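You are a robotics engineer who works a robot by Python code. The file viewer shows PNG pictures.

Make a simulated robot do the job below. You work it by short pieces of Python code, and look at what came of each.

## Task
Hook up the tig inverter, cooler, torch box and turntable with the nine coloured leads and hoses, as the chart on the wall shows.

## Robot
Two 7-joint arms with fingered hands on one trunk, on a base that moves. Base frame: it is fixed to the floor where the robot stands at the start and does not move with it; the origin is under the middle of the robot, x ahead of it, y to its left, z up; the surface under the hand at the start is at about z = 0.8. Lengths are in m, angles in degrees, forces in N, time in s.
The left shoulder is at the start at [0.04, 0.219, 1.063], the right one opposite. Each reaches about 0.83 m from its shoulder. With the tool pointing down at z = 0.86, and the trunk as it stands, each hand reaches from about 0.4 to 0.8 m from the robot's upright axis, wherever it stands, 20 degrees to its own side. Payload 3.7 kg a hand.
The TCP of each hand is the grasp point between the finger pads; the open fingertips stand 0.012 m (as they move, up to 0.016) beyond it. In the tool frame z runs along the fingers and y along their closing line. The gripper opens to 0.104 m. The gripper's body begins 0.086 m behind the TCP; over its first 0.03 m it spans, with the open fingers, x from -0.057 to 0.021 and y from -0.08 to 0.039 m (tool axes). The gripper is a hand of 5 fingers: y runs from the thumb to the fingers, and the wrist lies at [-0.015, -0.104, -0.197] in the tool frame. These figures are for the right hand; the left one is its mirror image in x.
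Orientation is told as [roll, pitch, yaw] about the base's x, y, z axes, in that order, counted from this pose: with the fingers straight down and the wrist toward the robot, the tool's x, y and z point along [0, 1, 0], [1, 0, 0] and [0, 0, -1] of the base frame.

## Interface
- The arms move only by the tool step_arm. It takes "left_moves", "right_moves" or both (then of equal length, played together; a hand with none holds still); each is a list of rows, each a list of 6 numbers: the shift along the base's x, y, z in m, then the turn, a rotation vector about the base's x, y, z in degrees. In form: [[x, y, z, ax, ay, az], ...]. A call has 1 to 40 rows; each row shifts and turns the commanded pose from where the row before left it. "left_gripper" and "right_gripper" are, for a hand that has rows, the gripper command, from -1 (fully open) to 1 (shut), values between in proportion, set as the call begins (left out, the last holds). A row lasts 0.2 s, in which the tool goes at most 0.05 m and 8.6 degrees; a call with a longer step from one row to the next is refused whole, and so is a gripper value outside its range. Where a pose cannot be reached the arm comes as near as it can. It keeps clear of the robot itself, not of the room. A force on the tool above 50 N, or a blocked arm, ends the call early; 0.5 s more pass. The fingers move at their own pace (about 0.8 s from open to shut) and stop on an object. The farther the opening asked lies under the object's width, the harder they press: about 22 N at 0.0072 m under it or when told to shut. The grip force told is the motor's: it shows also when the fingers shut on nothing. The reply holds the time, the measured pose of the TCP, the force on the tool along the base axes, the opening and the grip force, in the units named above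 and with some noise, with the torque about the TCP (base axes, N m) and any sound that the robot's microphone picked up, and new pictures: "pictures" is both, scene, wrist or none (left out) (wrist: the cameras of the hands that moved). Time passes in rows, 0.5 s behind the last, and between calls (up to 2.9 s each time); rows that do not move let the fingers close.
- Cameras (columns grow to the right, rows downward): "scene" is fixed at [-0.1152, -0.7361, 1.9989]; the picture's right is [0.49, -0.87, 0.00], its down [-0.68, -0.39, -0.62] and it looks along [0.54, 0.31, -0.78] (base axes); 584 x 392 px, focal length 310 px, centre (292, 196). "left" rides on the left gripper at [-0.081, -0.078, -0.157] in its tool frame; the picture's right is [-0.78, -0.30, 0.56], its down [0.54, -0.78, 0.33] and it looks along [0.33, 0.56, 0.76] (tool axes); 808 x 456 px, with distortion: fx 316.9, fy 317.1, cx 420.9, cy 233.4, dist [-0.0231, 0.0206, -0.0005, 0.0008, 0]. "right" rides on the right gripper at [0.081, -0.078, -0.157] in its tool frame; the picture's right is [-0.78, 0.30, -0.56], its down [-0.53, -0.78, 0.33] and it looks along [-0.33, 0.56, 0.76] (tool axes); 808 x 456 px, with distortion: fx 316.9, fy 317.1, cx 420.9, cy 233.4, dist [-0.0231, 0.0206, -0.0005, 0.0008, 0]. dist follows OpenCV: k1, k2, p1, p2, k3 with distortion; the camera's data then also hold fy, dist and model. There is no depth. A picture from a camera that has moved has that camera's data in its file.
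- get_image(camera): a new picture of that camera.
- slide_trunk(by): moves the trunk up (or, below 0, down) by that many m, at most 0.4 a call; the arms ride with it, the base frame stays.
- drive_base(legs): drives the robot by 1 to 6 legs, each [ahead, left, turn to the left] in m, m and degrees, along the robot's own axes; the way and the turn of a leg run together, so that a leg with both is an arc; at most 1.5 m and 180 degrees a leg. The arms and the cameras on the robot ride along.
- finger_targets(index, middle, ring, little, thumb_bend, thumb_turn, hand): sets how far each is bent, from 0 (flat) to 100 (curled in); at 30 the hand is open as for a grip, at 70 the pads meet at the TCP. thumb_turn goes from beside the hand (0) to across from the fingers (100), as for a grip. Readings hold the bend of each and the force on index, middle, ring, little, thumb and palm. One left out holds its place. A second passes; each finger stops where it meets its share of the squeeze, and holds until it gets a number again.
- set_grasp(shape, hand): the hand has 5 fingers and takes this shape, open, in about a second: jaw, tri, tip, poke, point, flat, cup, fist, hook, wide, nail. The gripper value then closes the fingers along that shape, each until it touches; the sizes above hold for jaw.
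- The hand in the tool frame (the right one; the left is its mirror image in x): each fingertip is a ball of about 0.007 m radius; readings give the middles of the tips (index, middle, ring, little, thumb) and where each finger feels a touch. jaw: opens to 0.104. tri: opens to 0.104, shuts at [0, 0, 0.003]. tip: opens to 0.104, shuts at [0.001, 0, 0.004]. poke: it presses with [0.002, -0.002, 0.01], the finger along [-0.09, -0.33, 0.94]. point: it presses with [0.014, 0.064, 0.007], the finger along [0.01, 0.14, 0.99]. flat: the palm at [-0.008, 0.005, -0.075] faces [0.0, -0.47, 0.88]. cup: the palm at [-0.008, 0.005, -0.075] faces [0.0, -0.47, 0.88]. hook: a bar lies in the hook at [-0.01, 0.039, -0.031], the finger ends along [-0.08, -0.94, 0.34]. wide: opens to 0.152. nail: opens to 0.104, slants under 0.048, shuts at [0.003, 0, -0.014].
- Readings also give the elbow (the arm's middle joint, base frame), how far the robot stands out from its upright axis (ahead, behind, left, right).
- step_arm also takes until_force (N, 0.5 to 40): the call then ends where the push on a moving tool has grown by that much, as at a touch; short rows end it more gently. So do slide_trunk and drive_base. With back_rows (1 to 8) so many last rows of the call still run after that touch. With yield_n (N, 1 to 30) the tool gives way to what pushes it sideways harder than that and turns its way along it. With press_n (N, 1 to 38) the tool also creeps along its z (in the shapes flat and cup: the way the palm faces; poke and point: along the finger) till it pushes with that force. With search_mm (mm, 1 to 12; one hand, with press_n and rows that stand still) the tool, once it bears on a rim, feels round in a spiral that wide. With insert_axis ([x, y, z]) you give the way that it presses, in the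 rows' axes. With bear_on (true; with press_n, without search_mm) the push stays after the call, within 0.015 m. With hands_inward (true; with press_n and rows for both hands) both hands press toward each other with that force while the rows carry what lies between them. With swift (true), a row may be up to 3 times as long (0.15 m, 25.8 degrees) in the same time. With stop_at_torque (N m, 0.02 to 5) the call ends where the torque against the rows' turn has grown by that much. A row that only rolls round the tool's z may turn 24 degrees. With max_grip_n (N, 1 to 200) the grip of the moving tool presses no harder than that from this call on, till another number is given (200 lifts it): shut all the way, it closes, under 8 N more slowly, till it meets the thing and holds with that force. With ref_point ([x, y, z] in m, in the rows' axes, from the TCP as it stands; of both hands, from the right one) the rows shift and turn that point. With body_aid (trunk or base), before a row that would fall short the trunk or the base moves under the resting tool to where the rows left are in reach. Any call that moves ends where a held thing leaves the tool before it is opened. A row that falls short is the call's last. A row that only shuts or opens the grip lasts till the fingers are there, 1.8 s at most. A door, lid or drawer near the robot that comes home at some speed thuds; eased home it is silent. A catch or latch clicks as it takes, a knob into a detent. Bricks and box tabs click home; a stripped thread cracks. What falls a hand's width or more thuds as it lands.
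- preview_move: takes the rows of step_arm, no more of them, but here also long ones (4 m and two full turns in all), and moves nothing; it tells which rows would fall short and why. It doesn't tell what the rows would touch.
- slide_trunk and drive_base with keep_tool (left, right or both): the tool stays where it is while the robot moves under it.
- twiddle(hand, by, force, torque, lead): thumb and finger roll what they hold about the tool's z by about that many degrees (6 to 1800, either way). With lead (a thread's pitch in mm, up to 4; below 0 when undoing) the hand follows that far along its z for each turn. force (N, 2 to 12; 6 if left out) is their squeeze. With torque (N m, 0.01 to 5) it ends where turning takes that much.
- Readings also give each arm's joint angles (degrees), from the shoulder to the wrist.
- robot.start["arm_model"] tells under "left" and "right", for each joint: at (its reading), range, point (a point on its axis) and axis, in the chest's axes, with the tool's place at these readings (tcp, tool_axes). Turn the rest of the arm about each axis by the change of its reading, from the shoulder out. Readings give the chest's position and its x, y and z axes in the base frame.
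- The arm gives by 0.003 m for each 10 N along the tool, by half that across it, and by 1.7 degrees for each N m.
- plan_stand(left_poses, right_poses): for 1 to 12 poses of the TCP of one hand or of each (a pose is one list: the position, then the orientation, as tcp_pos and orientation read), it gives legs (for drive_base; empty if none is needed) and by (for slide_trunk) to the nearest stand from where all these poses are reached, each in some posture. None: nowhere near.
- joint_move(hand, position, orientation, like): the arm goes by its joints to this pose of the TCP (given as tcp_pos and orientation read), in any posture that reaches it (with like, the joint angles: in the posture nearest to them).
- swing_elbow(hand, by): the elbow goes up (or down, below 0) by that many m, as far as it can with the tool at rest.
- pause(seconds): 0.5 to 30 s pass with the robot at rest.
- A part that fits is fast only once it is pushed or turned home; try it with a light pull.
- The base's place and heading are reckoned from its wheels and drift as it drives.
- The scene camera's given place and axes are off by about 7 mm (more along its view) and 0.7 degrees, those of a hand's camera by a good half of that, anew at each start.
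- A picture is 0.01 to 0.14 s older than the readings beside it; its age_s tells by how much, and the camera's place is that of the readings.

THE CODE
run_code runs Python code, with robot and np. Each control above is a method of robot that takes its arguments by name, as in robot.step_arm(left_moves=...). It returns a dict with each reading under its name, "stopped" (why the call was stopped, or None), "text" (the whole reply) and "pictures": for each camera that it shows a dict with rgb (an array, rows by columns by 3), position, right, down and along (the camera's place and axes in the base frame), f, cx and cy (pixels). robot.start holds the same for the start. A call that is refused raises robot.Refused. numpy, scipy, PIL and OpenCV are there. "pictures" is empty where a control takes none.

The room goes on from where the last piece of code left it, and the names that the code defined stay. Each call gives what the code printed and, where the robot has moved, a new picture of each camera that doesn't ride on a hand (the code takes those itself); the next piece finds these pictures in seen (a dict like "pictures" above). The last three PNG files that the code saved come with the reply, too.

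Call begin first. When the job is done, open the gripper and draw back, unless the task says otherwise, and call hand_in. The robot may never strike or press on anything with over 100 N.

Request:
begin()

```text
The code runs in /workdir/runs/start0.
clock: 0.0
left_tcp_pos: [0.3558, -0.0568, 1.1455]
left_orientation: [0.1, 0.2, 0.1]
left_ft_force: [-0.6, 0.0, 0.6]
left_ft_torque: [0.01, 0.02, 0.0]
left_opening: 0.1034
left_finger_force: 0.2
left_shape: jaw
left_bend: [30.0, 30.0, 30.0, 30.0, 30.0, 97.0]
left_finger forces: [0.0, 0.0, 0.0, 0.0, 0.0, 0.0]
left_fingertips: [[-0.0065, 0.0583, 0.0031], [0.0114, 0.0586, 0.0039], [0.0277, 0.0606, 0.0003], [0.0429, 0.0566, -0.0191], [-0.0001, -0.0589, 0.0021]]
left_joint angles: [132.2, 8.2, -77.8, 96.4, -83.3, 102.2, -90.4]
left_elbow: [0.2721, 0.246, 1.2786]
right_tcp_pos: [0.3905, -0.4159, 1.1677]
right_orientation: [0.0, 0.2, 0.0]
right_ft_force: [-0.6, 0.3, -0.4]
right_ft_torque: [0.02, 0.01, 0.01]
right_opening: 0.104
right_finger_force: 0.1
right_shape: jaw
right_bend: [30.0, 30.0, 30.0, 30.0, 30.0, 97.0]
right_finger forces: [0.1, 0.0, 0.1, 0.0, 0.0, 0.0]
right_fingertips: [[0.0057, 0.0585, 0.0031], [-0.011, 0.059, 0.004], [-0.0277, 0.0594, 0.0002], [-0.0433, 0.0558, -0.0192], [0.0002, -0.0586, 0.0017]]
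right_joint angles: [108.2, 69.0, -47.5, 95.0, 85.0, -115.3, 22.3]
right_elbow: [0.1553, -0.5125, 1.1164]
trunk travel left (down, up): [-0.3, 0.171]
robot x, y, heading: [0.0027, 0.0008, 0.1]
stands out: [0.466, 0.399, 0.299, 0.582]
chest position: [0.002, -0.0027, 1.0626]
chest axes: [[1.0, 0.0, -0.0009], [0.0, 1.0, 0.0021], [0.0009, -0.0021, 1.0]]
at 0 s; pictures: scene
```

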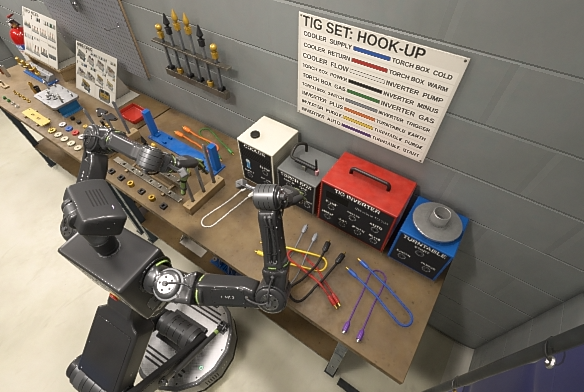

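```python
from PIL import Image
import numpy as np, cv2, json
print(robot.start.keys())
print(json.dumps(robot.start["arm_model"],default=str))
for c in ['scene','left','right']:
    r=robot.get_image(camera=c)
    print(r.keys())
    p=r['pictures'][c] if 'pictures' in r else r
    print({k:v for k,v in p.items() if k!='rgb'})
    im=Image.fromarray(p['rgb'])
    if c=='scene': im=im.resize((im.width*3,im.height*3),Image.LANCZOS)
    im.save(f'{c}.png')
```

```text
dict_keys(['stopped', 'text', 'clock', 'left_tcp_pos', 'left_orientation', 'left_ft_force', 'left_ft_torque', 'left_opening', 'left_finger_force', 'left_shape', 'left_bend', 'left_finger forces', 'left_fingertips', 'left_joint angles', 'left_elbow', 'right_tcp_pos', 'right_orientation', 'right_ft_force', 'right_ft_torque', 'right_opening', 'right_finger_force', 'right_shape', 'right_bend', 'right_finger forces', 'right_fingertips', 'right_joint angles', 'right_elbow', 'trunk travel left (down, up)', 'robot x, y, heading', 'stands out', 'chest position', 'chest axes', 'pictures', 'arm_model'])
{"left": {"at": [132.17, 8.22, -77.75, 96.42, -83.3, 102.24, -90.44], "range": [[-66.0, 170.0], [-23.0, 147.0], [-147.0, 147.0], [2.0, 144.0], [-164.0, 164.0], [-115.0, 115.0], [-172.0, 172.0]], "point": [[0.0391, 0.1529, 0.0003], [0.0391, 0.2214, 0.0002], [0.1088, 0.2351, 0.0634], [0.2708, 0.2478, 0.2161], [0.2739, 0.157, 0.2465], [0.2499, -0.0375, 0.2817], [0.283, -0.0376, 0.2378]], "axis": [[0.0, -1.0, 0.0021], [-0.672, 0.0016, 0.7405], [-0.7329, -0.1443, -0.6648], [0.6792, -0.2114, -0.7029], [0.1209, 0.9768, -0.177], [0.7983, 0.0104, 0.6022], [-0.6022, 0.0022, 0.7983]], "slides": [false, false, false, false, false, false, false], "tcp": [0.3544, -0.0531, 0.0846], "tool_axes": [[-0.0009, 1.0, -0.0034], [1.0, 0.0009,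 0.0005], [0.0005, -0.0034, -1.0]]}, "right": {"at": [108.2, 69.01, -47.47, 94.98, 84.96, -115.28, 22.28], "range": [[-66.0, 170.0], [-23.0, 147.0], [-147.0, 147.0], [2.0, 144.0], [-164.0, 164.0], [-115.0, 115.0], [-172.0, 172.0]], "point": [[0.0391, -0.1484, 0.0009], [0.0391, -0.2169, 0.0011], [0.0715, -0.3057, 0.0119], [0.1558, -0.5077, 0.0544], [0.2018, -0.4934, 0.1373], [0.2836, -0.4245, 0.3053], [0.3167, -0.4247, 0.2614]], "axis": [[0.0, -1.0, 0.0021], [0.3132, -0.002, -0.9497], [0.3403, -0.9334, 0.1142], [-0.8302, -0.2411, 0.5026], [0.4104, 0.3458, 0.8438], [0.3028, -0.9245, 0.2315], [0.6025, -0.0025, -0.7981]], "slides": [false, false, false, false, false, false, false], "tcp": [0.3882, -0.4102, 0.1081], "tool_axes": [[-0.0002, 1.0, -0.0033], [1.0, 0.0002, 0.0008], [0.0008, -0.0033, -1.0]]}}
dict_keys(['stopped', 'text', 'taken', 'pictures'])
{'position': array([-0.1152, -0.7361,  1.9989]), 'right': array([ 0.4924, -0.8704,  0.    ]), 'down': array([-0.6822, -0.386 , -0.621 ]), 'along': array([ 0.5405,  0.3058, -0.7838]), 'f': 310.3, 'cx': 292.0, 'cy': 196.0, 'age_s': 0.1}
dict_keys(['stopped', 'text', 'taken', 'pictures'])
{'position': array([ 0.2788, -0.1389,  1.3022]), 'right': array([-0.297 , -0.7757, -0.5567]), 'down': array([-0.7766,  0.5355, -0.3318]), 'along': array([ 0.5554,  0.3339, -0.7615]), 'f': 316.9, 'cx': 420.9, 'cy': 233.4, 'fy': 317.1, 'dist': array([-0.0231,  0.0206, -0.0005,  0.0008,  0.    ]), 'model': 'radial', 'age_s': 0.035}
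dict_keys(['stopped', 'text', 'taken', 'pictures'])
{'position': array([ 0.311 , -0.3339,  1.3241]), 'right': array([ 0.2977, -0.776 ,  0.556 ]), 'down': array([-0.7768, -0.5355, -0.3315]), 'along': array([ 0.555 , -0.3332, -0.7622]), 'f': 316.9, 'cx': 420.9, 'cy': 233.4, 'fy': 317.1, 'dist': array([-0.0231,  0.0206, -0.0005,  0.0008,  0.    ]), 'model': 'radial', 'age_s': 0.013}
at 0 s; pictures: scene.png, left.png, right.png
```

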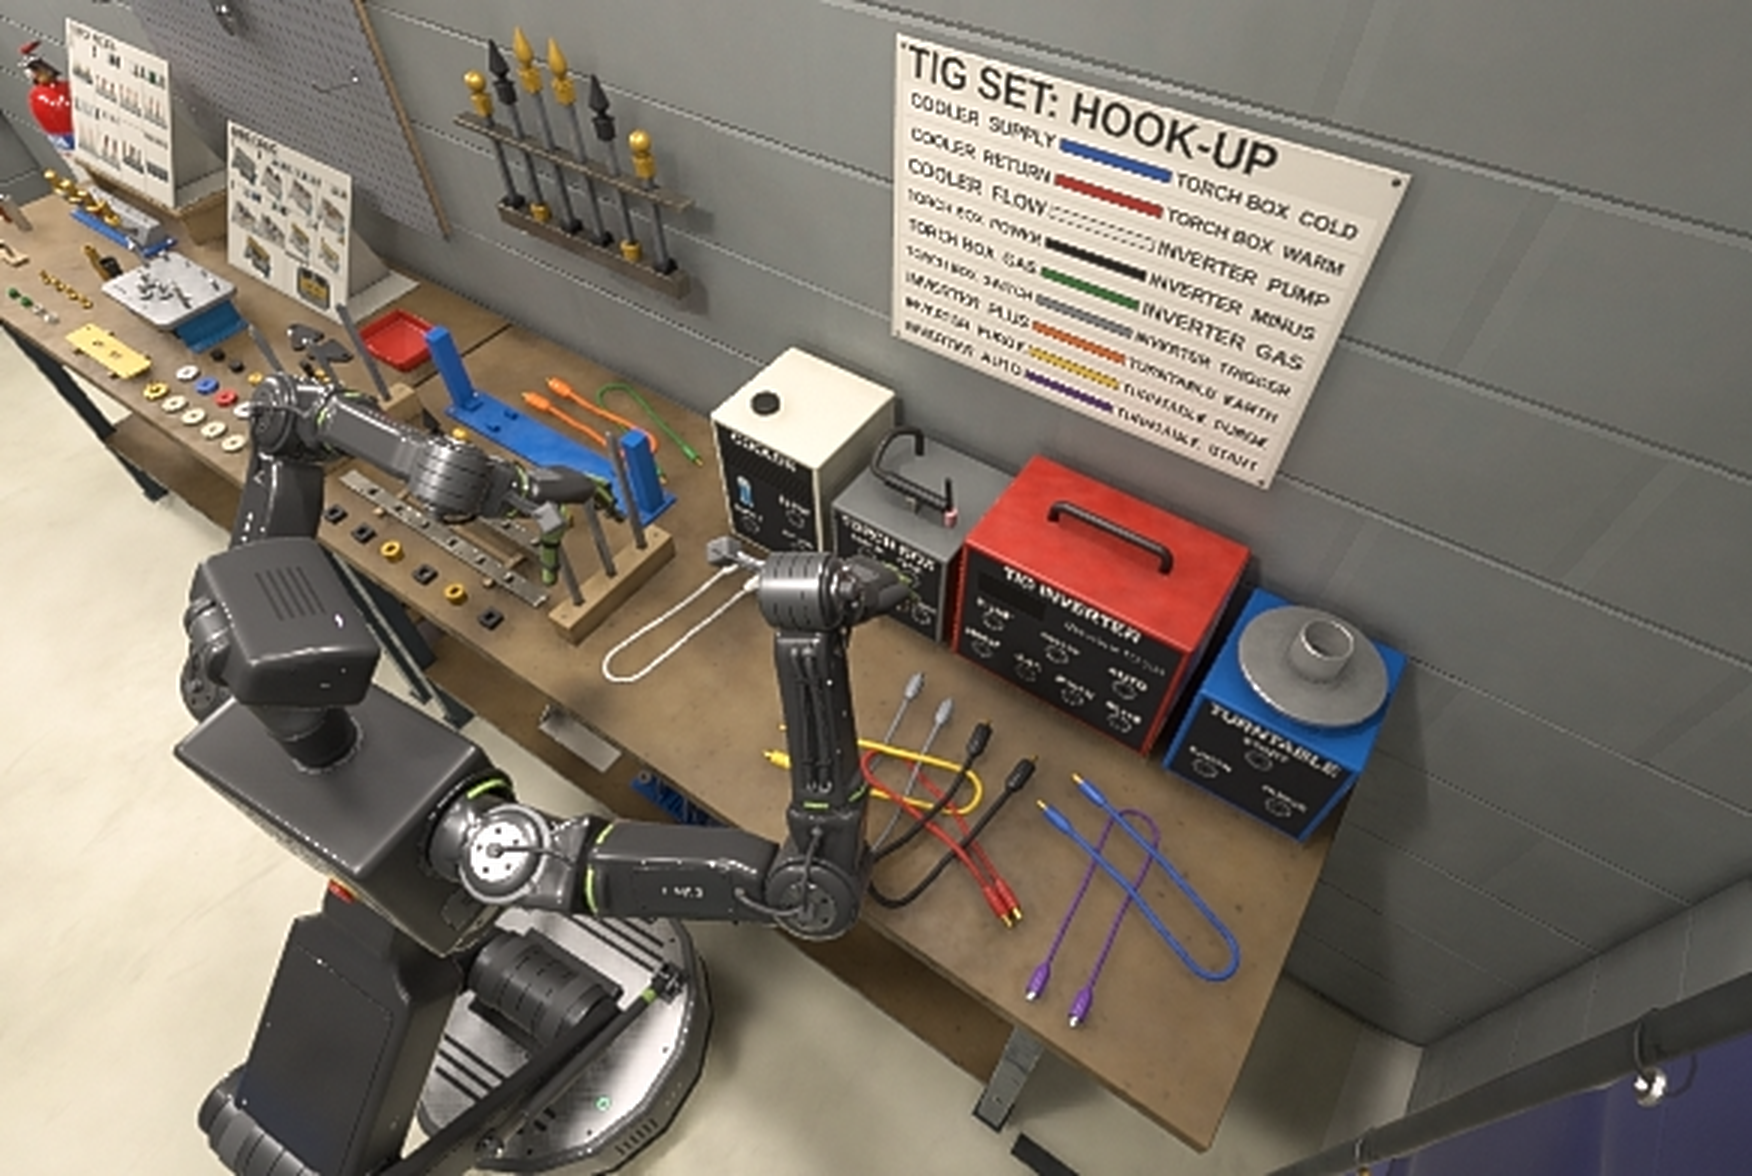

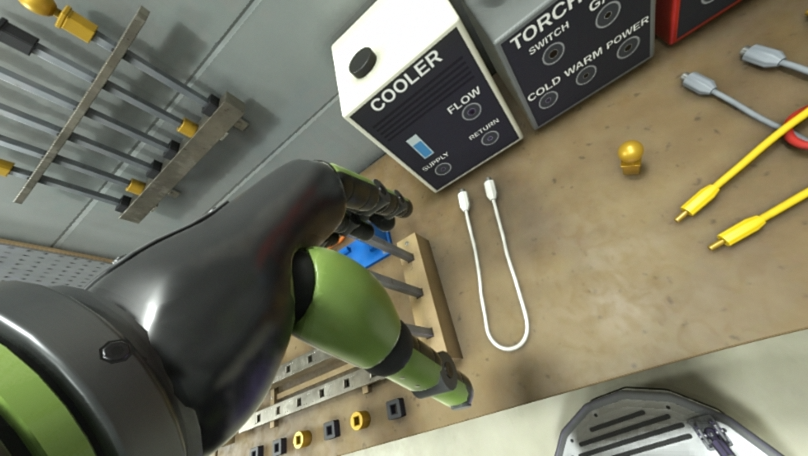

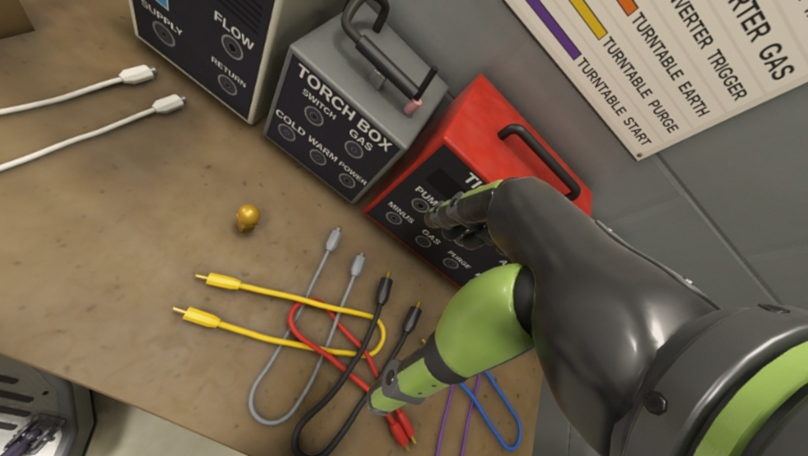

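```python
import time
lib = r'''
import numpy as np, cv2, time, datetime, pickle
from PIL import Image, ImageDraw
from scipy.spatial.transform import Rotation as Rot
from scipy.optimize import least_squares
np.set_printoptions(precision=4,suppress=True,linewidth=160)
R0=np.array([[0,1,0],[1,0,0],[0,0,-1.]]).T
def ori2R(o): return Rot.from_euler('xyz',o,degrees=True).as_matrix()@R0
def R2ori(R): return Rot.from_matrix(R@R0.T).as_euler('xyz',degrees=True)
def Rx(a): return Rot.from_euler('x',a,degrees=True).as_matrix()
def Ry(a): return Rot.from_euler('y',a,degrees=True).as_matrix()
def Rz(a): return Rot.from_euler('z',a,degrees=True).as_matrix()
def unit(v):
    v=np.array(v,float); return v/np.linalg.norm(v)
def camK(p):
    K=np.array([[p['f'],0,p['cx']],[0,p.get('fy',p['f']),p['cy']],[0,0,1.]])
    d=np.array(p.get('dist',np.zeros(5)),float)
    return K,d
def camR(p):
    M=np.array([p['right'],p['down'],p['along']],float).T
    u,s,vt=np.linalg.svd(M); return u@vt
def ray(p,uv):
    K,d=camK(p)
    n=cv2.undistortPoints(np.array(uv,float).reshape(-1,1,2),K,d).reshape(-1,2)
    v=np.c_[n,np.ones(len(n))]@camR(p).T
    v/=np.linalg.norm(v,axis=1)[:,None]
    return v[0] if np.ndim(uv)==1 else v
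def onplane(p,uv,val,ax=2):
    v=ray(p,uv); o=np.array(p['position'])
    t=(val-o[ax])/v[...,ax]
    return o+v*np.expand_dims(t,-1)
def proj(p,X):
    K,d=camK(p); X=np.array(X,float)
    Xc=(X.reshape(-1,3)-p['position'])@camR(p)
    x=Xc[:,0]/Xc[:,2]; y=Xc[:,1]/Xc[:,2]; r2=x*x+y*y
    k=1+d[0]*r2+d[1]*r2*r2
    xd=x*k+2*d[2]*x*y+d[3]*(r2+2*x*x); yd=y*k+d[2]*(r2+2*y*y)+2*d[3]*x*y
    uv=np.c_[K[0,0]*xd+K[0,2],K[1,1]*yd+K[1,2]]
    uv[Xc[:,2]<=0.005]=-9999
    return uv[0] if X.ndim==1 else uv
def tri(obs):
    A=np.zeros((3,3)); b=np.zeros(3)
    for p,uv in obs:
        v=ray(p,uv); M=np.eye(3)-np.outer(v,v); A+=M; b+=M@p['position']
    X=np.linalg.solve(A,b)
    return X,[np.round(proj(p,X)-np.array(uv),1) for p,uv in obs]
def rect(p,o,ex,ey,w,h,res,interp=cv2.INTER_CUBIC):
    # picture of a plane: pixel (i,j) -> o+ex*i*res+ey*j*res
    nx,ny=int(round(w/res)),int(round(h/res))
    I,J=np.meshgrid(np.arange(nx),np.arange(ny))
    X=np.array(o)+I.reshape(-1,1)*res*np.array(ex)+J.reshape(-1,1)*res*np.array(ey)
    uv=proj(p,X).astype(np.float32)
    uv=np.clip(uv,-10000,10000)
    return cv2.remap(p['rgb'],uv[:,0].reshape(ny,nx),uv[:,1].reshape(ny,nx),interp)
def save(a,name,s=1):
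    im=Image.fromarray(a) if isinstance(a,np.ndarray) else a
    if s!=1: im=im.resize((int(im.width*s),int(im.height*s)),Image.LANCZOS)
    im.save(name)
def topview(p,x0,x1,y0,y1,z=0.8,res=0.0005,grid=0.05):
    # up = +x, left = +y
    a=rect(p,[x1,y1,z],[0,-1,0],[-1,0,0],y1-y0,x1-x0,res)
    im=Image.fromarray(a); d=ImageDraw.Draw(im,'RGBA')
    if grid:
        for x in np.arange(np.ceil(x0/grid)*grid,x1,grid):
            j=(x1-x)/res; d.line([0,j,im.width,j],fill=(0,255,255,70)); d.text((2,j-11),'%.2f'%x,fill=(0,255,255,255))
        for y in np.arange(np.ceil(y0/grid)*grid,y1,grid):
            i=(y1-y)/res; d.line([i,0,i,im.height],fill=(0,255,255,70)); d.text((i+2,2),'%.2f'%y,fill=(0,255,255,255))
    return im
def frontview(p,x,y0,y1,z0,z1,res=0.0005,grid=0.05):
    a=rect(p,[x,y1,z1],[0,-1,0],[0,0,-1],y1-y0,z1-z0,res)
    im=Image.fromarray(a); d=ImageDraw.Draw(im,'RGBA')
    if grid:
        for z in np.arange(np.ceil(z0/grid)*grid,z1,grid):
            j=(z1-z)/res; d.line([0,j,im.width,j],fill=(0,255,255,70)); d.text((2,j-11),'%.2f'%z,fill=(0,255,255,255))
        for y in np.arange(np.ceil(y0/grid)*grid,y1,grid):
            i=(y1-y)/res; d.line([i,0,i,im.height],fill=(0,255,255,70)); d.text((i+2,2),'%.2f'%y,fill=(0,255,255,255))
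    return im
'''
open('lib1.py','w').write(lib); exec(lib)
P0={c:robot.get_image(camera=c)['pictures'][c] for c in ['scene','left','right']}
for n,a,b in [('flow',(471,111),(232,46)),('return',(490,138),(228,84)),('supply',(443,168),(163,34)),('switch',(553,54),(313,115)),('gas',(607,13),(354,148)),('cold',(547,99),(287,131)),('warm',(586,73),(318,156)),('power',(628,46),(348,181)),('ball',(630,153),(247,215)),('yel1',(677,220),(196,276)),('yel2',(710,248),(174,309)),('wh1',(463,190),(156,71)),('wh2',(489,179),(186,99))]:
    print(n,*tri([(P0['left'],a),(P0['right'],b)]))
save(topview(P0['scene'],0.2,1.0,-1.1,0.5,res=0.001,grid=0.1),'a.png')
```

```text
flow [ 0.6752 -0.1384  0.9414] [array([2.8, 2.4]), array([ 1. , -4.3])]
return [ 0.6771 -0.1385  0.8644] [array([2.2, 1.9]), array([ 0.9, -3.3])]
supply [ 0.6805 -0.0417  0.8697] [array([2.9, 2.3]), array([ 0.8, -5. ])]
switch [ 0.6608 -0.2707  0.9425] [array([2.8, 2.4]), array([ 1.1, -3.5])]
gas [ 0.6541 -0.3443  0.9457] [array([3.3, 2.7]), array([ 1.3, -3.5])]
cold [ 0.6665 -0.2445  0.868 ] [array([2.8, 2.3]), array([ 1.1, -3.5])]
warm [ 0.6563 -0.3057  0.8739] [array([2.9, 2.4]), array([ 1.1, -3.3])]
power [ 0.6542 -0.3684  0.8681] [array([3.5, 2.6]), array([ 1.2, -3.4])]
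ball [ 0.5121 -0.2756  0.8528] [array([3.3, 2.4]), array([ 1.3, -3.4])]
yel1 [ 0.4157 -0.2694  0.8134] [array([3.3, 2.3]), array([ 1.4, -3.2])]
yel2 [ 0.3691 -0.2736  0.811 ] [array([3.7, 2.5]), array([ 1.6, -3.4])]
wh1 [ 0.6581 -0.0433  0.8118] [array([2.2, 1.9]), array([ 0.9, -3.7])]
wh2 [ 0.6466 -0.0955  0.8091] [array([2. , 1.7]), array([ 0.9, -3. ])]
at 0 s; pictures: a.png
```

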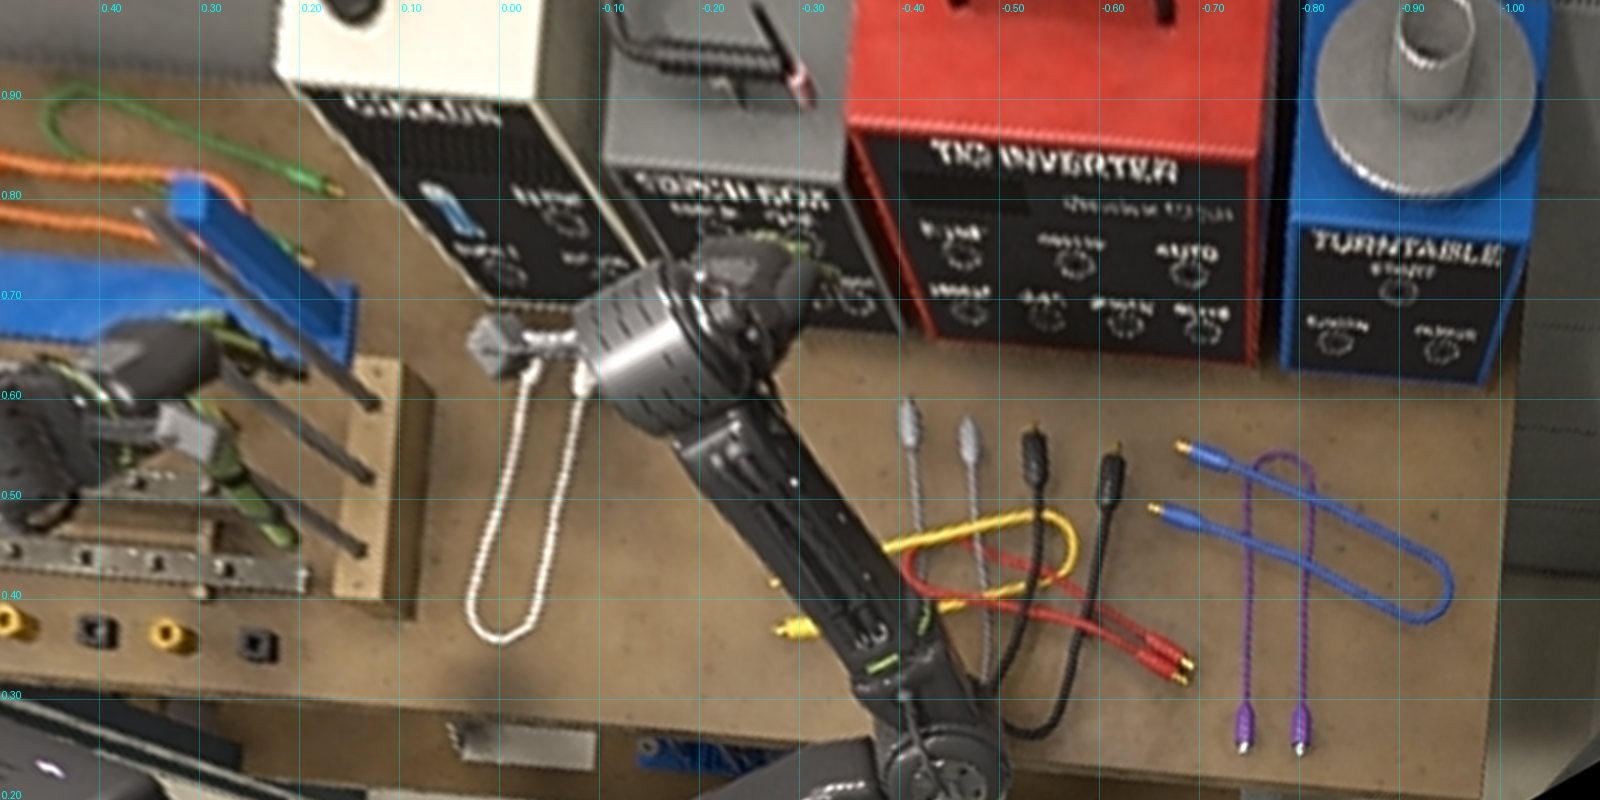

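```python
lib2 = r'''
S={}
LOG=[]
def upd(r):
    for k,v in r.items():
        if k not in('pictures',): S[k]=v
    if r.get('stopped'): print('STOPPED:',r['stopped'])
    return r
def pose(h): return np.array(S[h+'_tcp_pos'],float),ori2R(S[h+'_orientation'])
def st(h):
    print(h,'pos',np.array(S[h+'_tcp_pos']),'ori',S[h+'_orientation'],'F',S[h+'_ft_force'],'T',S[h+'_ft_torque'],'open',S[h+'_opening'],'ff',S[h+'_finger forces'],'q',np.round(S[h+'_joint angles']).astype(int).tolist(),'elb',S[h+'_elbow'])
def mkrows(p0,R0_,p1,R1,step=0.04,ang=7.5,nmin=1):
    dp=np.array(p1)-p0; rv=Rot.from_matrix(R1@R0_.T).as_rotvec(degrees=True)
    n=int(max(nmin,np.ceil(np.linalg.norm(dp)/step),np.ceil(np.linalg.norm(rv)/ang)))
    return [list(map(float,np.r_[dp/n,rv/n]))]*n
def pathrows(h,wps,step=0.04,ang=7.5):
    p,R=pose(h); rows=[]
    for p1,R1 in wps:
        if R1 is None: R1=R
        if p1 is None: p1=p
        rows+=mkrows(p,R,p1,R1,step,ang); p,R=np.array(p1,float),R1
    return rows
def arm(h,rows,grip=None,**kw):
    a={h+'_moves':[list(map(float,r)) for r in rows]}
    if grip is not None: a[h+'_gripper']=float(grip)
    a.update(kw)
    return upd(robot.step_arm(**a))
def preview(h,wps,step=0.04,ang=7.5):
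    rows=pathrows(h,wps,step,ang)
    if len(rows)>40: rows=pathrows(h,wps,0.2,25)
    return robot.preview_move(**{h+'_moves':rows})
def path(h,wps,step=0.04,ang=7.5,grip=None,**kw):
    rows=pathrows(h,wps,step,ang)
    for i in range(0,len(rows),40):
        r=arm(h,rows[i:i+40],grip,**kw)
        if r.get('stopped'): break
    return r
def go(h,p,R=None,**kw): return path(h,[(p,R)],**kw)
def err(h,p,R):
    p0,Rr=pose(h)
    return np.linalg.norm(p0-p),np.degrees(Rot.from_matrix(R@Rr.T).magnitude())
CAMP={'right':np.array([0.081,-0.078,-0.157]),'left':np.array([-0.081,-0.078,-0.157])}
CAMR={}
def lookpose(h,cam,target,roll=0):
    a=unit(np.array(target)-cam); r=unit(np.cross(a,[0,0,1])); d=np.cross(a,r)
    C=np.array([r,d,a]).T@Rz(roll)
    R=C@CAMR[h].T
    return np.array(cam)-R@CAMP[h],R
def gripR(h,yaw,tilt,roll=0):
    B=np.diag([1,-1,-1.]) if h=='right' else np.diag([-1,1,-1.])
    return Rz(yaw)@Rx(roll)@Ry(-tilt)@B
AM=robot.start['arm_model']
def fk(h,q,allj=False):
    m=AM[h]; R=np.eye(3); t=np.zeros(3); pts=[]; axs=[]
    for i in range(7):
        p=R@np.array(m['point'][i])+t; a=R@unit(m['axis'][i]); pts.append(p); axs.append(a)
        Q=Rot.from_rotvec(a*np.radians(q[i]-m['at'][i])).as_matrix()
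        R=Q@R; t=Q@(t-p)+p
    tcp=R@np.array(m['tcp'])+t; Rt=R@np.array(m['tool_axes']).T
    return (tcp,Rt,np.array(pts),np.array(axs)) if allj else (tcp,Rt)
def chest(): return np.array(S['chest position']),np.array(S['chest axes']).T
'''
open('lib2.py','w').write(lib2); exec(lib2)
upd(robot.start)
for h in ['left','right']:
    p,R=pose(h); CAMR[h]=R.T@camR(P0[h]); print(R.T@(P0[h]['position']-p)); print(CAMR[h].T)
for shp in ['tri','tip','nail','jaw']:
    r=upd(robot.set_grasp(shape=shp,hand='right'))
    for g in [-0.2,0.3,0.6]:
        r=arm('right',[[0]*6]*2,grip=g)
        print(shp,g,S['right_opening'],S['right_bend'],S['right_fingertips'])
print(r['text'])
```

```text
[-0.0817 -0.0777 -0.1566]
[[-0.7762 -0.2964  0.5564]
 [ 0.5362 -0.7746  0.3354]
 [ 0.3316  0.5587  0.7602]]
[ 0.082  -0.08   -0.1561]
[[-0.776   0.2958 -0.5571]
 [-0.5355 -0.7756  0.3342]
 [-0.3332  0.5576  0.7603]]
tri -0.2 0.0613 [46.0, 46.0, 95.0, 96.0, 47.0, 100.0] [[0.0091, 0.0381, 0.0042], [-0.0089, 0.0376, 0.0042], [-0.0245, -0.0072, -0.0553], [-0.0357, -0.0084, -0.0623], [0.0001, -0.0382, 0.0031]]
tri 0.3 0.0368 [56.0, 56.0, 95.0, 96.0, 55.0, 100.0] [[0.0088, 0.0247, 0.0039], [-0.009, 0.0259, 0.0041], [-0.0245, -0.0072, -0.0553], [-0.0357, -0.0084, -0.0623], [0.0, -0.0251, 0.0021]]
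tri 0.6 0.0197 [63.0, 62.0, 95.0, 97.0, 62.0, 100.0] [[0.009, 0.0162, 0.0035], [-0.0089, 0.017, 0.0038], [-0.0245, -0.0072, -0.0553], [-0.0373, -0.0081, -0.0616], [0.0, -0.0168, 0.002]]
tip -0.2 0.0645 [45.0, 93.0, 95.0, 96.0, 45.0, 100.0] [[0.0003, 0.0381, 0.0039], [-0.0088, -0.0044, -0.0471], [-0.0245, -0.0072, -0.0553], [-0.0373, -0.0081, -0.0616], [-0.0001, -0.0389, 0.003]]
tip 0.3 0.0352 [56.0, 93.0, 95.0, 96.0, 56.0, 100.0] [[0.0006, 0.0252, 0.0039], [-0.0089, -0.0037, -0.0482], [-0.0251, -0.0071, -0.0556], [-0.0373, -0.0081, -0.0616], [0.0004, -0.0267, 0.0039]]
tip 0.6 0.0212 [63.0, 93.0, 95.0, 96.0, 62.0, 100.0] [[0.0007, 0.0165, 0.0044], [-0.0081, -0.0041, -0.0468], [-0.0251, -0.0071, -0.0556], [-0.0373, -0.0081, -0.0616], [0.0002, -0.018, 0.0026]]
nail -0.2 0.0627 [49.0, 93.0, 95.0, 96.0, 39.0, 100.0] [[-0.0001, 0.0382, -0.0032], [-0.0081, -0.0041, -0.0468], [-0.0249, -0.0068, -0.0547], [-0.0355, -0.0082, -0.0623], [0.0004, -0.039, -0.0048]]
nail 0.3 0.0335 [71.0, 94.0, 96.0, 97.0, 46.0, 100.0] [[0.0021, 0.0218, -0.0148], [-0.0094, -0.004, -0.0483], [-0.0248, -0.0076, -0.0571], [-0.0358, -0.0082, -0.0635], [0.0013, -0.0239, -0.0168]]
nail 0.6 0.0198 [73.0, 94.0, 95.0, 96.0, 50.0, 100.0] [[0.0028, 0.016, -0.0132], [-0.0095, -0.0038, -0.0471], [-0.0247, -0.0065, -0.0558], [-0.036, -0.0077, -0.0617], [0.002, -0.0173, -0.0156]]
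jaw -0.2 0.062 [46.0, 46.0, 46.0, 46.0, 47.0, 100.0] [[0.0065, 0.0382, 0.0038], [-0.0115, 0.0391, 0.0039], [-0.028, 0.0385, -0.0006], [-0.0424, 0.0414, -0.013], [-0.0003, -0.0376, 0.0026]]
jaw 0.3 0.0369 [56.0, 56.0, 56.0, 56.0, 55.0, 100.0] [[0.0065, 0.025, 0.0047], [-0.0115, 0.0259, 0.0041], [-0.0281, 0.026, 0.0007], [-0.0436, 0.0282, -0.0115], [-0.0008, -0.0253, 0.0036]]
jaw 0.6 0.0202 [62.0, 62.0, 62.0, 62.0, 62.0, 100.0] [[0.0064, 0.0186, 0.0035], [-0.0103, 0.0176, 0.0044], [-0.0282, 0.018, 0.0004], [-0.0427, 0.0205, -0.0117], [0.0003, -0.0184, 0.0023]]
clock: 20.3
left_tcp_pos: [0.3562, -0.0576, 1.1445]
left_orientation: [0.2, 0.2, 0.0]
left_ft_force: [0.9, 0.2, 0.9]
left_mean force: [0.01, -0.05, 0.12]
left_ft_torque: [0.02, 0.03, 0.02]
left_opening: 0.1034
left_finger_force: 0.0
left_shape: jaw
left_bend: [30.0, 30.0, 30.0, 30.0, 30.0, 97.0]
left_finger forces: [0.0, 0.1, 0.0, 0.0, 0.0, 0.0]
left_fingertips: [[-0.0065, 0.0583, 0.0031], [0.0114, 0.0586, 0.0039], [0.0277, 0.0606, 0.0003], [0.0429, 0.0566, -0.0191], [-0.0001, -0.0589, 0.0021]]
left_joint angles: [132.2, 8.3, -77.7, 96.4, -83.2, 102.3, -90.5]
left_elbow: [0.2721, 0.246, 1.2786]
right_tcp_pos: [0.3891, -0.4137, 1.1685]
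right_orientation: [0.1, 0.2, 0.0]
right_ft_force: [0.3, 0.6, 0.4]
right_mean force: [0.16, -0.13, 0.13]
right_ft_torque: [0.01, 0.0, 0.0]
right_opening: 0.0202
right_finger_force: 0.1
right_shape: jaw
right_bend: [62.0, 62.0, 62.0, 62.0, 62.0, 100.0]
right_finger forces: [0.0, 0.0, 0.0, 0.1, 0.0, 0.1]
right_fingertips: [[0.0064, 0.0186, 0.0035], [-0.0103, 0.0176, 0.0044], [-0.0282, 0.018, 0.0004], [-0.0427, 0.0205, -0.0117], [0.0003, -0.0184, 0.0023]]
right_joint angles: [108.4, 68.9, -47.4, 95.0, 85.1, -115.6, 22.5]
right_elbow: [0.1546, -0.5099, 1.1149]
right joints allow a turn about the tool's z of: [90.0, -80.0]
trunk travel left (down, up): [-0.3, 0.171]
robot x, y, heading: [0.0027, 0.0008, 0.1]
stands out: [0.445, 0.399, 0.299, 0.582]
chest position: [0.002, -0.0027, 1.0626]
chest axes: [[1.0, 0.0, -0.0009], [0.0, 1.0, 0.0021], [0.0009, -0.0021, 1.0]]
at 20 s; pictures: scene
```

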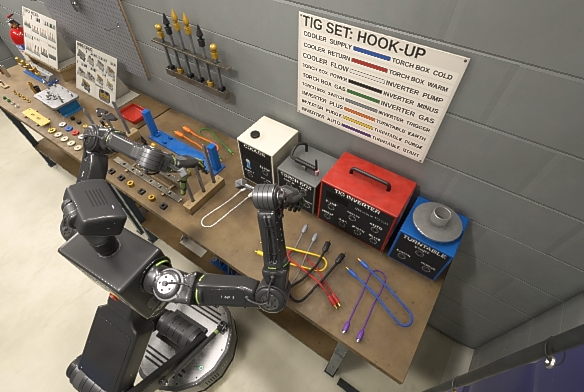

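```python
lib3 = r'''
QR={h:np.array(AM[h]['range'],float) for h in ['left','right']}
def _rod(a,th):
    K=np.array([[0,-a[2],a[1]],[a[2],0,-a[0]],[-a[1],a[0],0]])
    return np.eye(3)+np.sin(th)*K+(1-np.cos(th))*K@K
_AM={h:(np.array(AM[h]['point']),np.array([unit(a) for a in AM[h]['axis']]),np.array(AM[h]['at']),np.array(AM[h]['tcp']),np.array(AM[h]['tool_axes']).T) for h in ['left','right']}
def fk(h,q,allj=False):
    P,A,at,tcp,Rt=_AM[h]; R=np.eye(3); t=np.zeros(3); pts=np.zeros((7,3)); axs=np.zeros((7,3))
    for i in range(7):
        p=R@P[i]+t; a=R@A[i]; pts[i]=p; axs[i]=a
        Q=_rod(a,np.radians(q[i]-at[i])); R=Q@R; t=Q@(t-p)+p
    return (R@tcp+t,R@Rt,pts,axs) if allj else (R@tcp+t,R@Rt)
def ik(h,p,R,q0,C=None,it=60,margin=3,center=0.0):
    c,Rc=C if C is not None else chest()
    p=Rc.T@(np.array(p)-c); R=Rc.T@R; q=np.array(q0,float); lo,hi=QR[h][:,0]+margin,QR[h][:,1]-margin
    for k in range(it):
        t,Rt,pts,axs=fk(h,q,True)
        E=R@Rt.T; rv=cv2.Rodrigues(E)[0].ravel()
        e=np.r_[p-t,0.3*rv]
        if np.linalg.norm(e)<3e-4 and (center==0 or k>25): break
        J=np.r_[np.cross(axs,t-pts).T,0.3*axs.T]
        for _ in range(2):
            Ji=J.T@np.linalg.inv(J@J.T+1e-4*np.eye(6)); dq=np.degrees(Ji@e)
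            bad=((q<=lo)&(dq<0))|((q>=hi)&(dq>0))
            if not bad.any(): break
            J=J*(~bad)
        if center and k<20:
            u=(q-(lo+hi)/2)/((hi-lo)/2); dq+=(np.eye(7)-Ji@J)@(-center*u**3*20)
        m=np.abs(dq).max()
        if m>20: dq*=20/m
        q=np.clip(q+dq,lo,hi)
    t,Rt,pts,axs=fk(h,q,True)
    e=np.linalg.norm(np.r_[p-t,0.3*cv2.Rodrigues(R@Rt.T)[0].ravel()])
    return q,e,pts@Rc.T+c
def margin(h,q): return float(np.min(np.minimum(q-QR[h][:,0],QR[h][:,1]-q)))
def postures(h,p,R,C=None,n=30,seed=0):
    rng=np.random.default_rng(seed); out=[]
    for i in range(n):
        q,e,pts=ik(h,p,R,rng.uniform(QR[h][:,0],QR[h][:,1])*0.8,C,center=1.0)
        if e<1e-3 and not any(np.abs(q-o[0]).max()<25 for o in out): out.append((q,pts))
    out.sort(key=lambda o:-margin(h,o[0]))
    return out
'''
open('lib3.py','w').write(lib3); exec(lib3)
t0=time.time()
for h,sg in [('right',1)]:
  for y in [0.0,-0.15,-0.3,-0.45]:
    for cz in [1.06,1.2]:
        C=(np.array([0,0,cz]),np.eye(3))
        o=postures(h,[0.64,y,0.868],gripR(h,0,30),C,n=14)
        print(y,cz)
        for q,pts in o[:3]: print('   ',np.round(q),round(margin(h,q)),pts[3],pts[5])
print(time.time()-t0)
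```

```text
0.0 1.06
    [  88.  -14.  -94.   41.   48. -102.  151.] 9 [ 0.3422 -0.1218  1.0496] [0.5284 0.1045 1.0313]
    [  95.  -15. -110.   41. -114.   96.  -25.] 8 [ 0.34   -0.1159  1.0779] [0.5284 0.1044 1.0313]
    [  70.  -20.  -46.   41.  -10. -109.  132.] 3 [ 0.3202 -0.0951  0.9761] [0.5284 0.1044 1.0313]
0.0 1.2
-0.15 1.06
    [ 100.   12. -113.   71. -116.   93.  -20.] 22 [ 0.3496 -0.2652  1.1088] [ 0.5284 -0.0456  1.0313]
    [  91.   14.  -98.   71.   51. -101.  155.] 14 [ 0.3512 -0.2771  1.0655] [ 0.5284 -0.0455  1.0313]
    [  50.  -19.   -6.   71.  -52. -101.   97.] 4 [ 0.2822 -0.1114  0.8856] [ 0.5285 -0.0455  1.0313]
-0.15 1.2
    [  83.    8. -114.   61. -127.   85.  -15.] 30 [ 0.3522 -0.2456  1.1543] [ 0.5284 -0.0456  1.0313]
    [  76.   11. -100.   61.   41.  -91.  160.] 12 [ 0.3446 -0.2556  1.1221] [ 0.5284 -0.0455  1.0313]
    [ 40. -18.  -5.  61. -54. -85. 110.] 5 [ 0.2475 -0.1159  0.9833] [ 0.5285 -0.0455  1.0313]
-0.3 1.06
    [  97.   35. -107.   81. -127.   90.  -30.] 25 [ 0.3091 -0.3824  1.0882] [ 0.5284 -0.1956  1.0313]
    [ 48.  -5.   2.  81. -42. -96.  84.] 18 [ 0.2873 -0.1924  0.8639] [ 0.5285 -0.1955  1.0313]
    [ 85.  36. -88.  81.  41. -97. 143.] 18 [ 0.3064 -0.3875  1.0391] [ 0.5284 -0.1955  1.0313]
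-0.3 1.2
    [  81.   30. -109.   72. -137.   79.  -22.] 27 [ 0.318  -0.3612  1.1519] [ 0.5284 -0.1956  1.0313]
    [ 37.   1.  -6.  72. -35. -84. 101.] 24 [ 0.2451 -0.222   0.959 ] [ 0.5285 -0.1955  1.0313]
    [  84.   30. -114.   72.   46.  -78.  159.] 13 [ 0.3218 -0.3572  1.1629] [ 0.5284 -0.1955  1.0313]
-0.45 1.06
    [ 84.  51. -85.  76.  40. -83. 129.] 32 [ 0.2542 -0.45    1.0395] [ 0.5284 -0.3455  1.0313]
    [  90.   51.  -96.   76. -135.   80.  -48.] 29 [ 0.2554 -0.4498  1.0596] [ 0.5284 -0.3456  1.0313]
    [ 49.  13.   7.  76. -26. -89.  78.] 26 [ 0.2859 -0.2913  0.875 ] [ 0.5285 -0.3455  1.0313]
-0.45 1.2
    [ 39.  22.  -9.  66. -15. -76.  99.] 39 [ 0.2393 -0.3318  0.9825] [ 0.5285 -0.3455  1.0313]
    [ 70.  45. -89.  66.  34. -69. 139.] 33 [ 0.262  -0.4292  1.1217] [ 0.5284 -0.3455  1.0313]
    [  43.   -1.   29.   66.  136.   64. -104.] 22 [ 0.267  -0.2221  0.9796] [ 0.5283 -0.3456  1.0313]
2.593599796295166
at 20 s; pictures: none, as the robot has not moved
```

```python
lib4=r'''
PICS=[]
def snap(h,tag=''):
    r=upd(robot.pause(seconds=0.5))
    p=dict(robot.get_image(camera=h)['pictures'][h])
    p['hand']=h; p['tag']=tag; p['tcp']=pose(h); p['base']=list(S['robot x, y, heading']); p['q']=list(S[h+'_joint angles']); p['tips']=np.array(S[h+'_fingertips']); p['epoch']=EPOCH
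    PICS.append(p); p['id']=len(PICS)-1
    return p
EPOCH=0
'''
open('lib4.py','w').write(lib4); exec(lib4)
upd(robot.set_grasp(shape='tri',hand='right'))
upd(robot.slide_trunk(by=0.12))
p,R=pose('left'); go('left',[0.36,0.25,1.27],R); st('left')
arm('right',[[0]*6],grip=0.3)
tp,tR=lookpose('right',[0.42,-0.42,1.36],[0.95,-0.45,1.28])
print(tp,R2ori(tR))
r=preview('right',[(tp,tR)]); print(r['text'])
```

```text
left pos [0.3598 0.25   1.2719] ori [0.2, 0.2, 0.0] F [0.0, -0.1, 0.1] T [0.01, 0.0, 0.01] open 0.1034 ff [0.0, 0.1, 0.1, 0.0, 0.0, 0.0] q [134, 62, -78, 116, -79, 104, -124] elb [0.1561, 0.4904, 1.3029]
[ 0.6023 -0.4288  1.2968] [ 52.5403 -43.1445 -27.1529]
every row is in reach
right fingertips at the last pose, as now bent (base frame): [[0.617, -0.427, 1.317], [0.622, -0.441, 1.307], [0.56, -0.474, 1.303], [0.557, -0.486, 1.298], [0.587, -0.419, 1.28]]
at 28 s; pictures: scene
```

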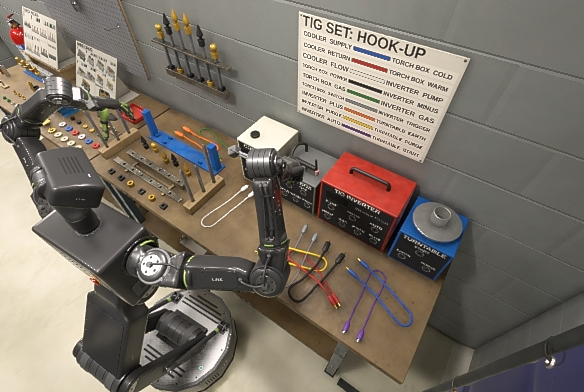

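```python
tp,tR=lookpose('right',[0.45,-0.52,1.36],[0.95,-0.56,1.25])
go('right',tp,tR); st('right'); p=snap('right','chart'); save(p['rgb'],'a.png',2)
tp,tR=lookpose('right',[0.36,-0.62,1.10],[0.64,-0.66,0.90])
print(tp); print(preview('right',[(tp+[0,0,0.1],tR),(tp,tR)])['text'])
```

```text
right pos [ 0.6273 -0.532   1.2835] ori [50.6, -39.6, -27.2] F [0.8, -0.1, -0.2] T [-0.02, 0.02, 0.03] open 0.0369 ff [0.0, 0.0, 0.0, 0.0, 0.0, 0.0] q [77, 67, -39, 59, 111, -41, -4] elb [0.1741, -0.5113, 1.1708]
[ 0.4935 -0.6375  0.9615]
every row is in reach
right fingertips at the last pose, as now bent (base frame): [[0.517, -0.639, 0.974], [0.514, -0.653, 0.963], [0.455, -0.681, 0.985], [0.449, -0.693, 0.982], [0.472, -0.625, 0.953]]
at 31 s; pictures: scene, a.png
```

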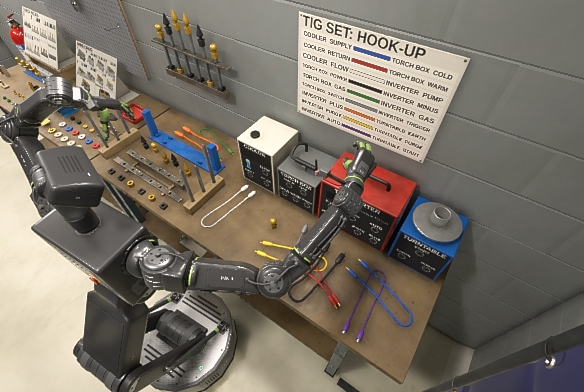

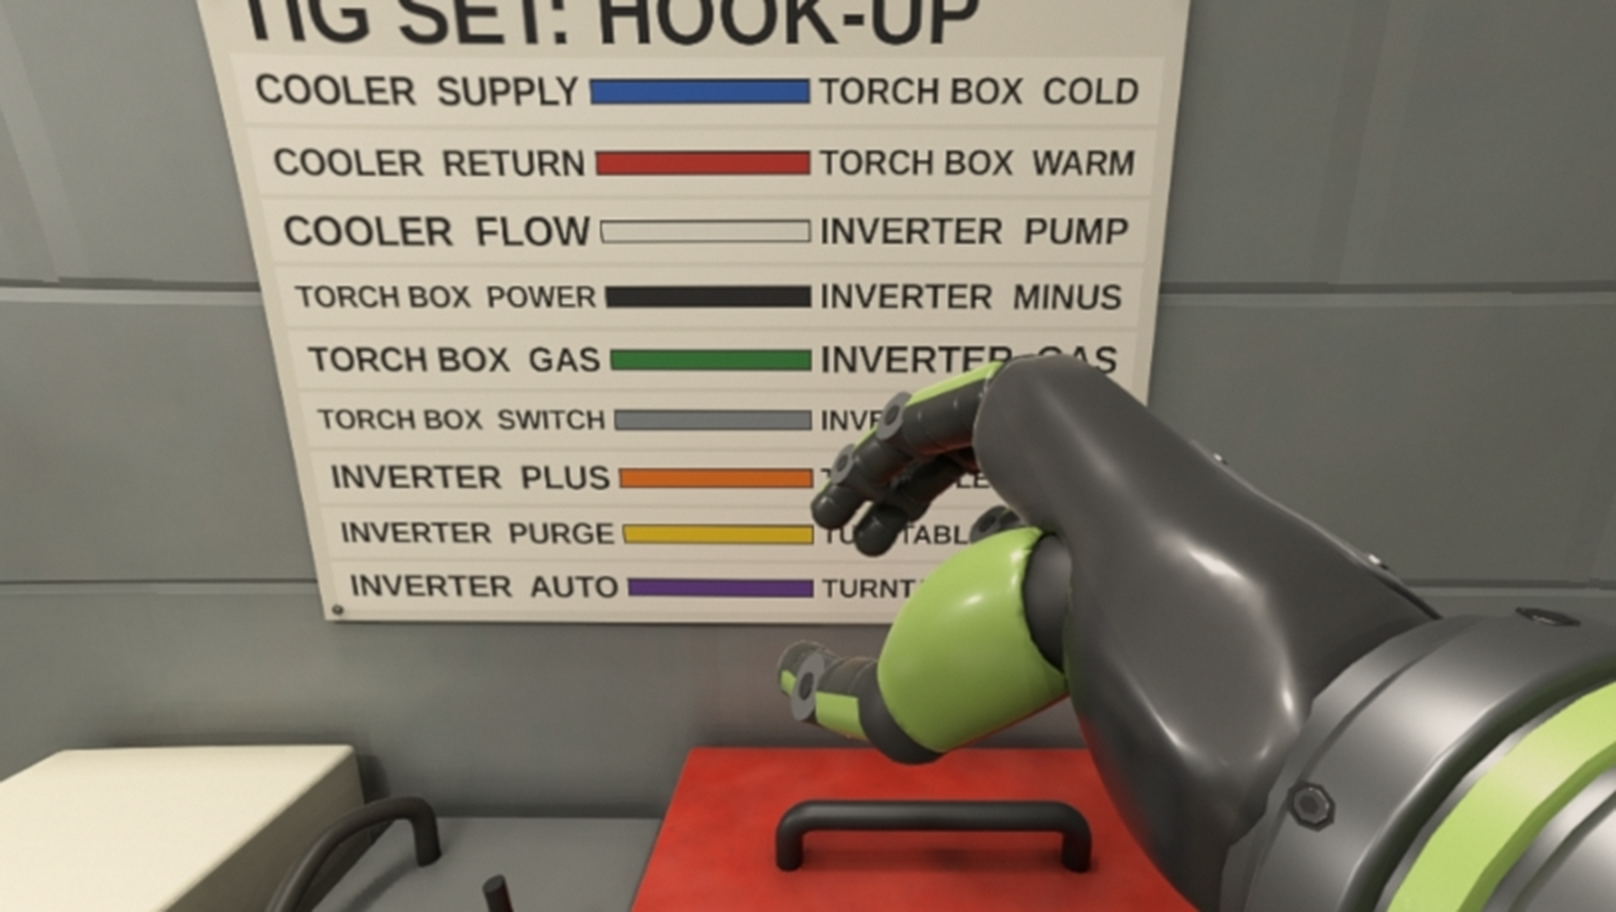

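```python
tp,tR=lookpose('right',[0.38,-0.66,1.08],[0.64,-0.70,0.92])
path('right',[([0.50,-0.62,1.22],None),(tp,tR)]); st('right'); p=snap('right','inv'); save(p['rgb'],'a.png',2)
tp,tR=lookpose('right',[0.40,-0.62,1.06],[0.62,-0.90,0.92],roll=0)
r=preview('right',[(tp,tR)]); print(r['text'])
```

```text
right pos [ 0.5209 -0.6796  0.9514] ori [43.1, -22.5, -27.2] F [0.3, 0.5, -1.0] T [0.02, 0.04, -0.02] open 0.0369 ff [0.0, 0.0, 0.0, 0.0, 0.1, 0.0] q [57, 58, 14, 6, 90, -66, -53] elb [0.1902, -0.4889, 1.1147]
every row is in reach
right fingertips at the last pose, as now bent (base frame): [[0.517, -0.763, 0.975], [0.508, -0.774, 0.964], [0.443, -0.75, 0.972], [0.431, -0.755, 0.969], [0.498, -0.727, 0.944]]
at 36 s; pictures: scene, a.png
```

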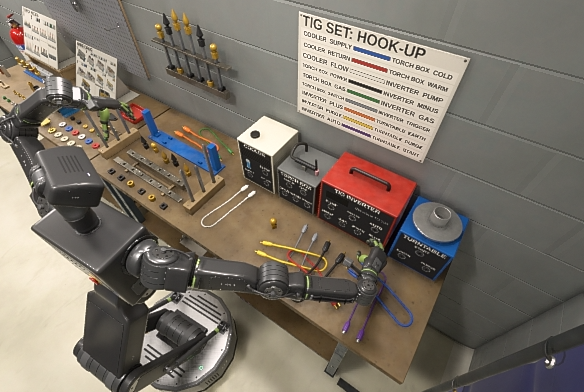

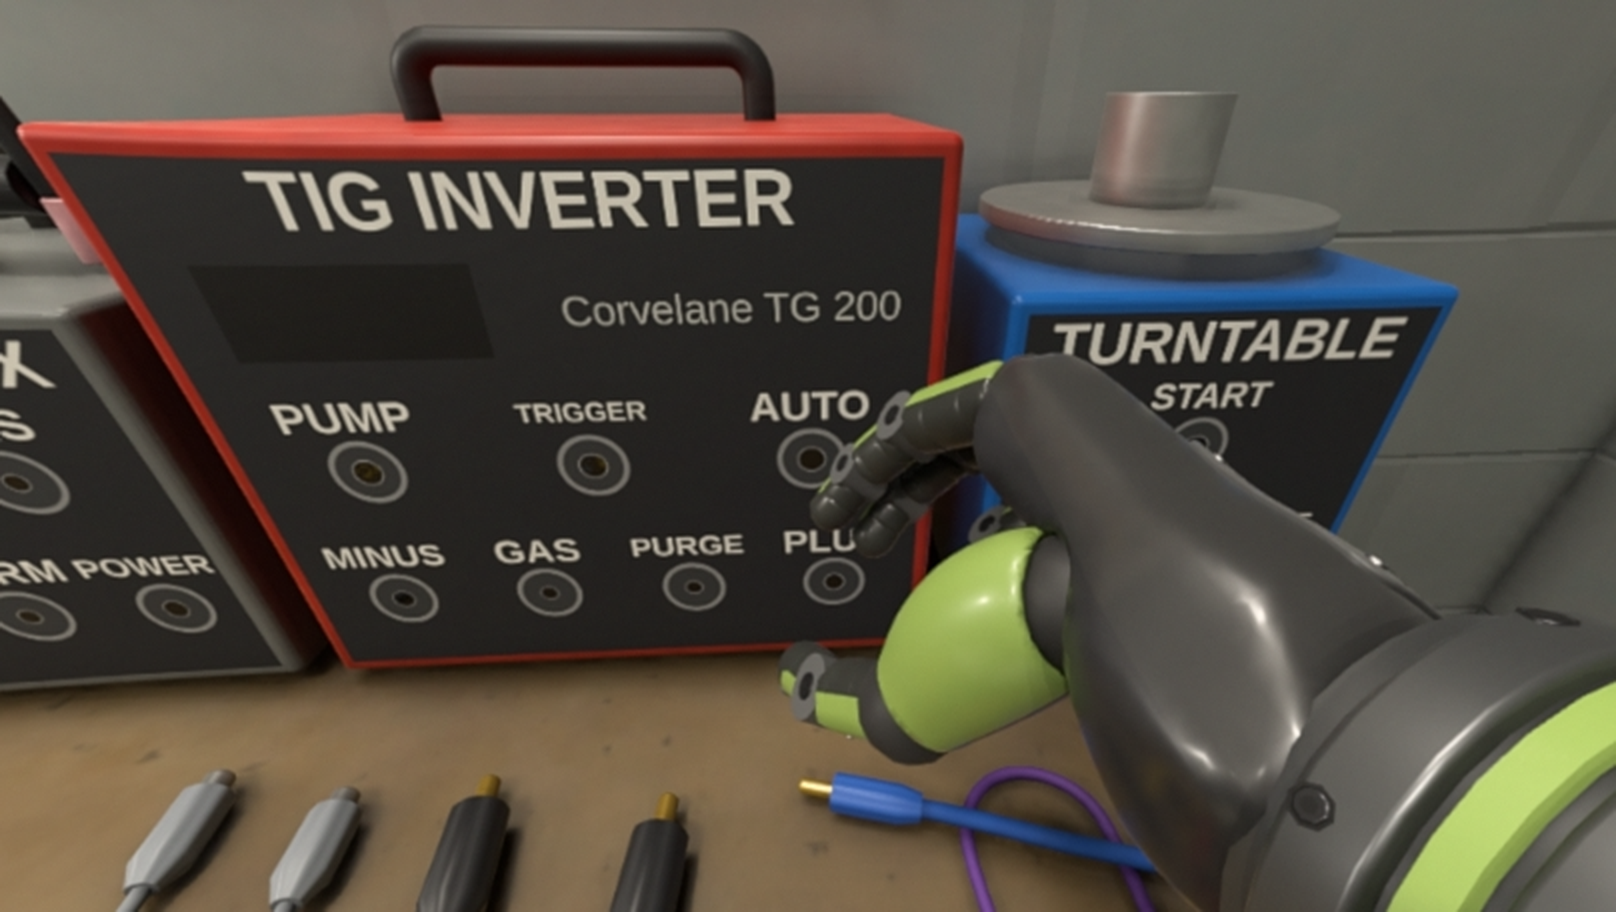

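```python
views=[([0.40,-0.62,1.06],[0.62,-0.92,0.90],0),
([0.38,-0.55,1.04],[0.64,-0.66,0.92],0),
([0.40,-0.42,1.04],[0.65,-0.50,0.92],0),
([0.40,-0.28,1.06],[0.66,-0.38,0.93],0),
([0.42,-0.14,1.06],[0.67,-0.22,0.93],0)]
ims=[]
for c,t,ro in views:
    tp,tR=lookpose('right',c,t,ro)
    r=preview('right',[(tp,tR)])
    if 'every row is in reach' not in r['text']: print(r['text']); continue
    go('right',tp,tR); st('right'); p=snap('right','panel'); ims.append(p['rgb'])
def sheet(ims,cols=2):
    ims=list(ims)
    while len(ims)%cols: ims.append(np.zeros_like(ims[0]))
    return np.vstack([np.hstack(ims[i:i+cols]) for i in range(0,len(ims),cols)])
save(sheet(ims),'a.png')
```

```text
right pos [ 0.4979 -0.7479  0.9546] ori [45.8, -29.6, -73.5] F [0.3, -0.2, -0.8] T [-0.01, 0.03, 0.01] open 0.0369 ff [0.1, 0.0, 0.0, 0.1, 0.1, 0.1] q [10, 43, 35, 67, 37, -23, 29] elb [0.0946, -0.4417, 0.9705]
right pos [ 0.5263 -0.6106  0.9343] ori [45.7, -29.6, -42.9] F [1.0, -0.1, -0.1] T [-0.02, 0.0, -0.02] open 0.0369 ff [0.1, 0.0, 0.0, 0.0, 0.0, 0.0] q [0, 50, 22, 72, 100, -25, -16] elb [0.0556, -0.4664, 0.9893]
right pos [ 0.5514 -0.4679  0.9292] ori [45.3, -28.5, -37.4] F [0.1, -0.2, -0.1] T [0.0, 0.02, 0.0] open 0.0369 ff [0.1, 0.1, 0.0, 0.1, 0.1, 0.1] q [-3, 45, 12, 93, 58, -20, 26] elb [0.0502, -0.447, 0.9637]
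right pos [ 0.5483 -0.3363  0.9477] ori [44.8, -27.7, -40.8] F [0.2, -0.3, 0.5] T [-0.06, -0.01, -0.02] open 0.0369 ff [0.0, 0.0, 0.1, 0.1, 0.0, 0.0] q [2, 17, 14, 114, 19, -42, 39] elb [0.071, -0.3176, 0.8874]
right pos [ 0.5666 -0.1827  0.9455] ori [44.5, -26.4, -37.1] F [-0.7, -1.0, 0.6] T [-0.01, 0.01, -0.03] open 0.0369 ff [0.1, 0.0, 0.0, 0.1, 0.1, 0.0] q [8, 13, -11, 116, -10, -48, 64] elb [0.1032, -0.2864, 0.8809]
at 47 s; pictures: scene, a.png
```

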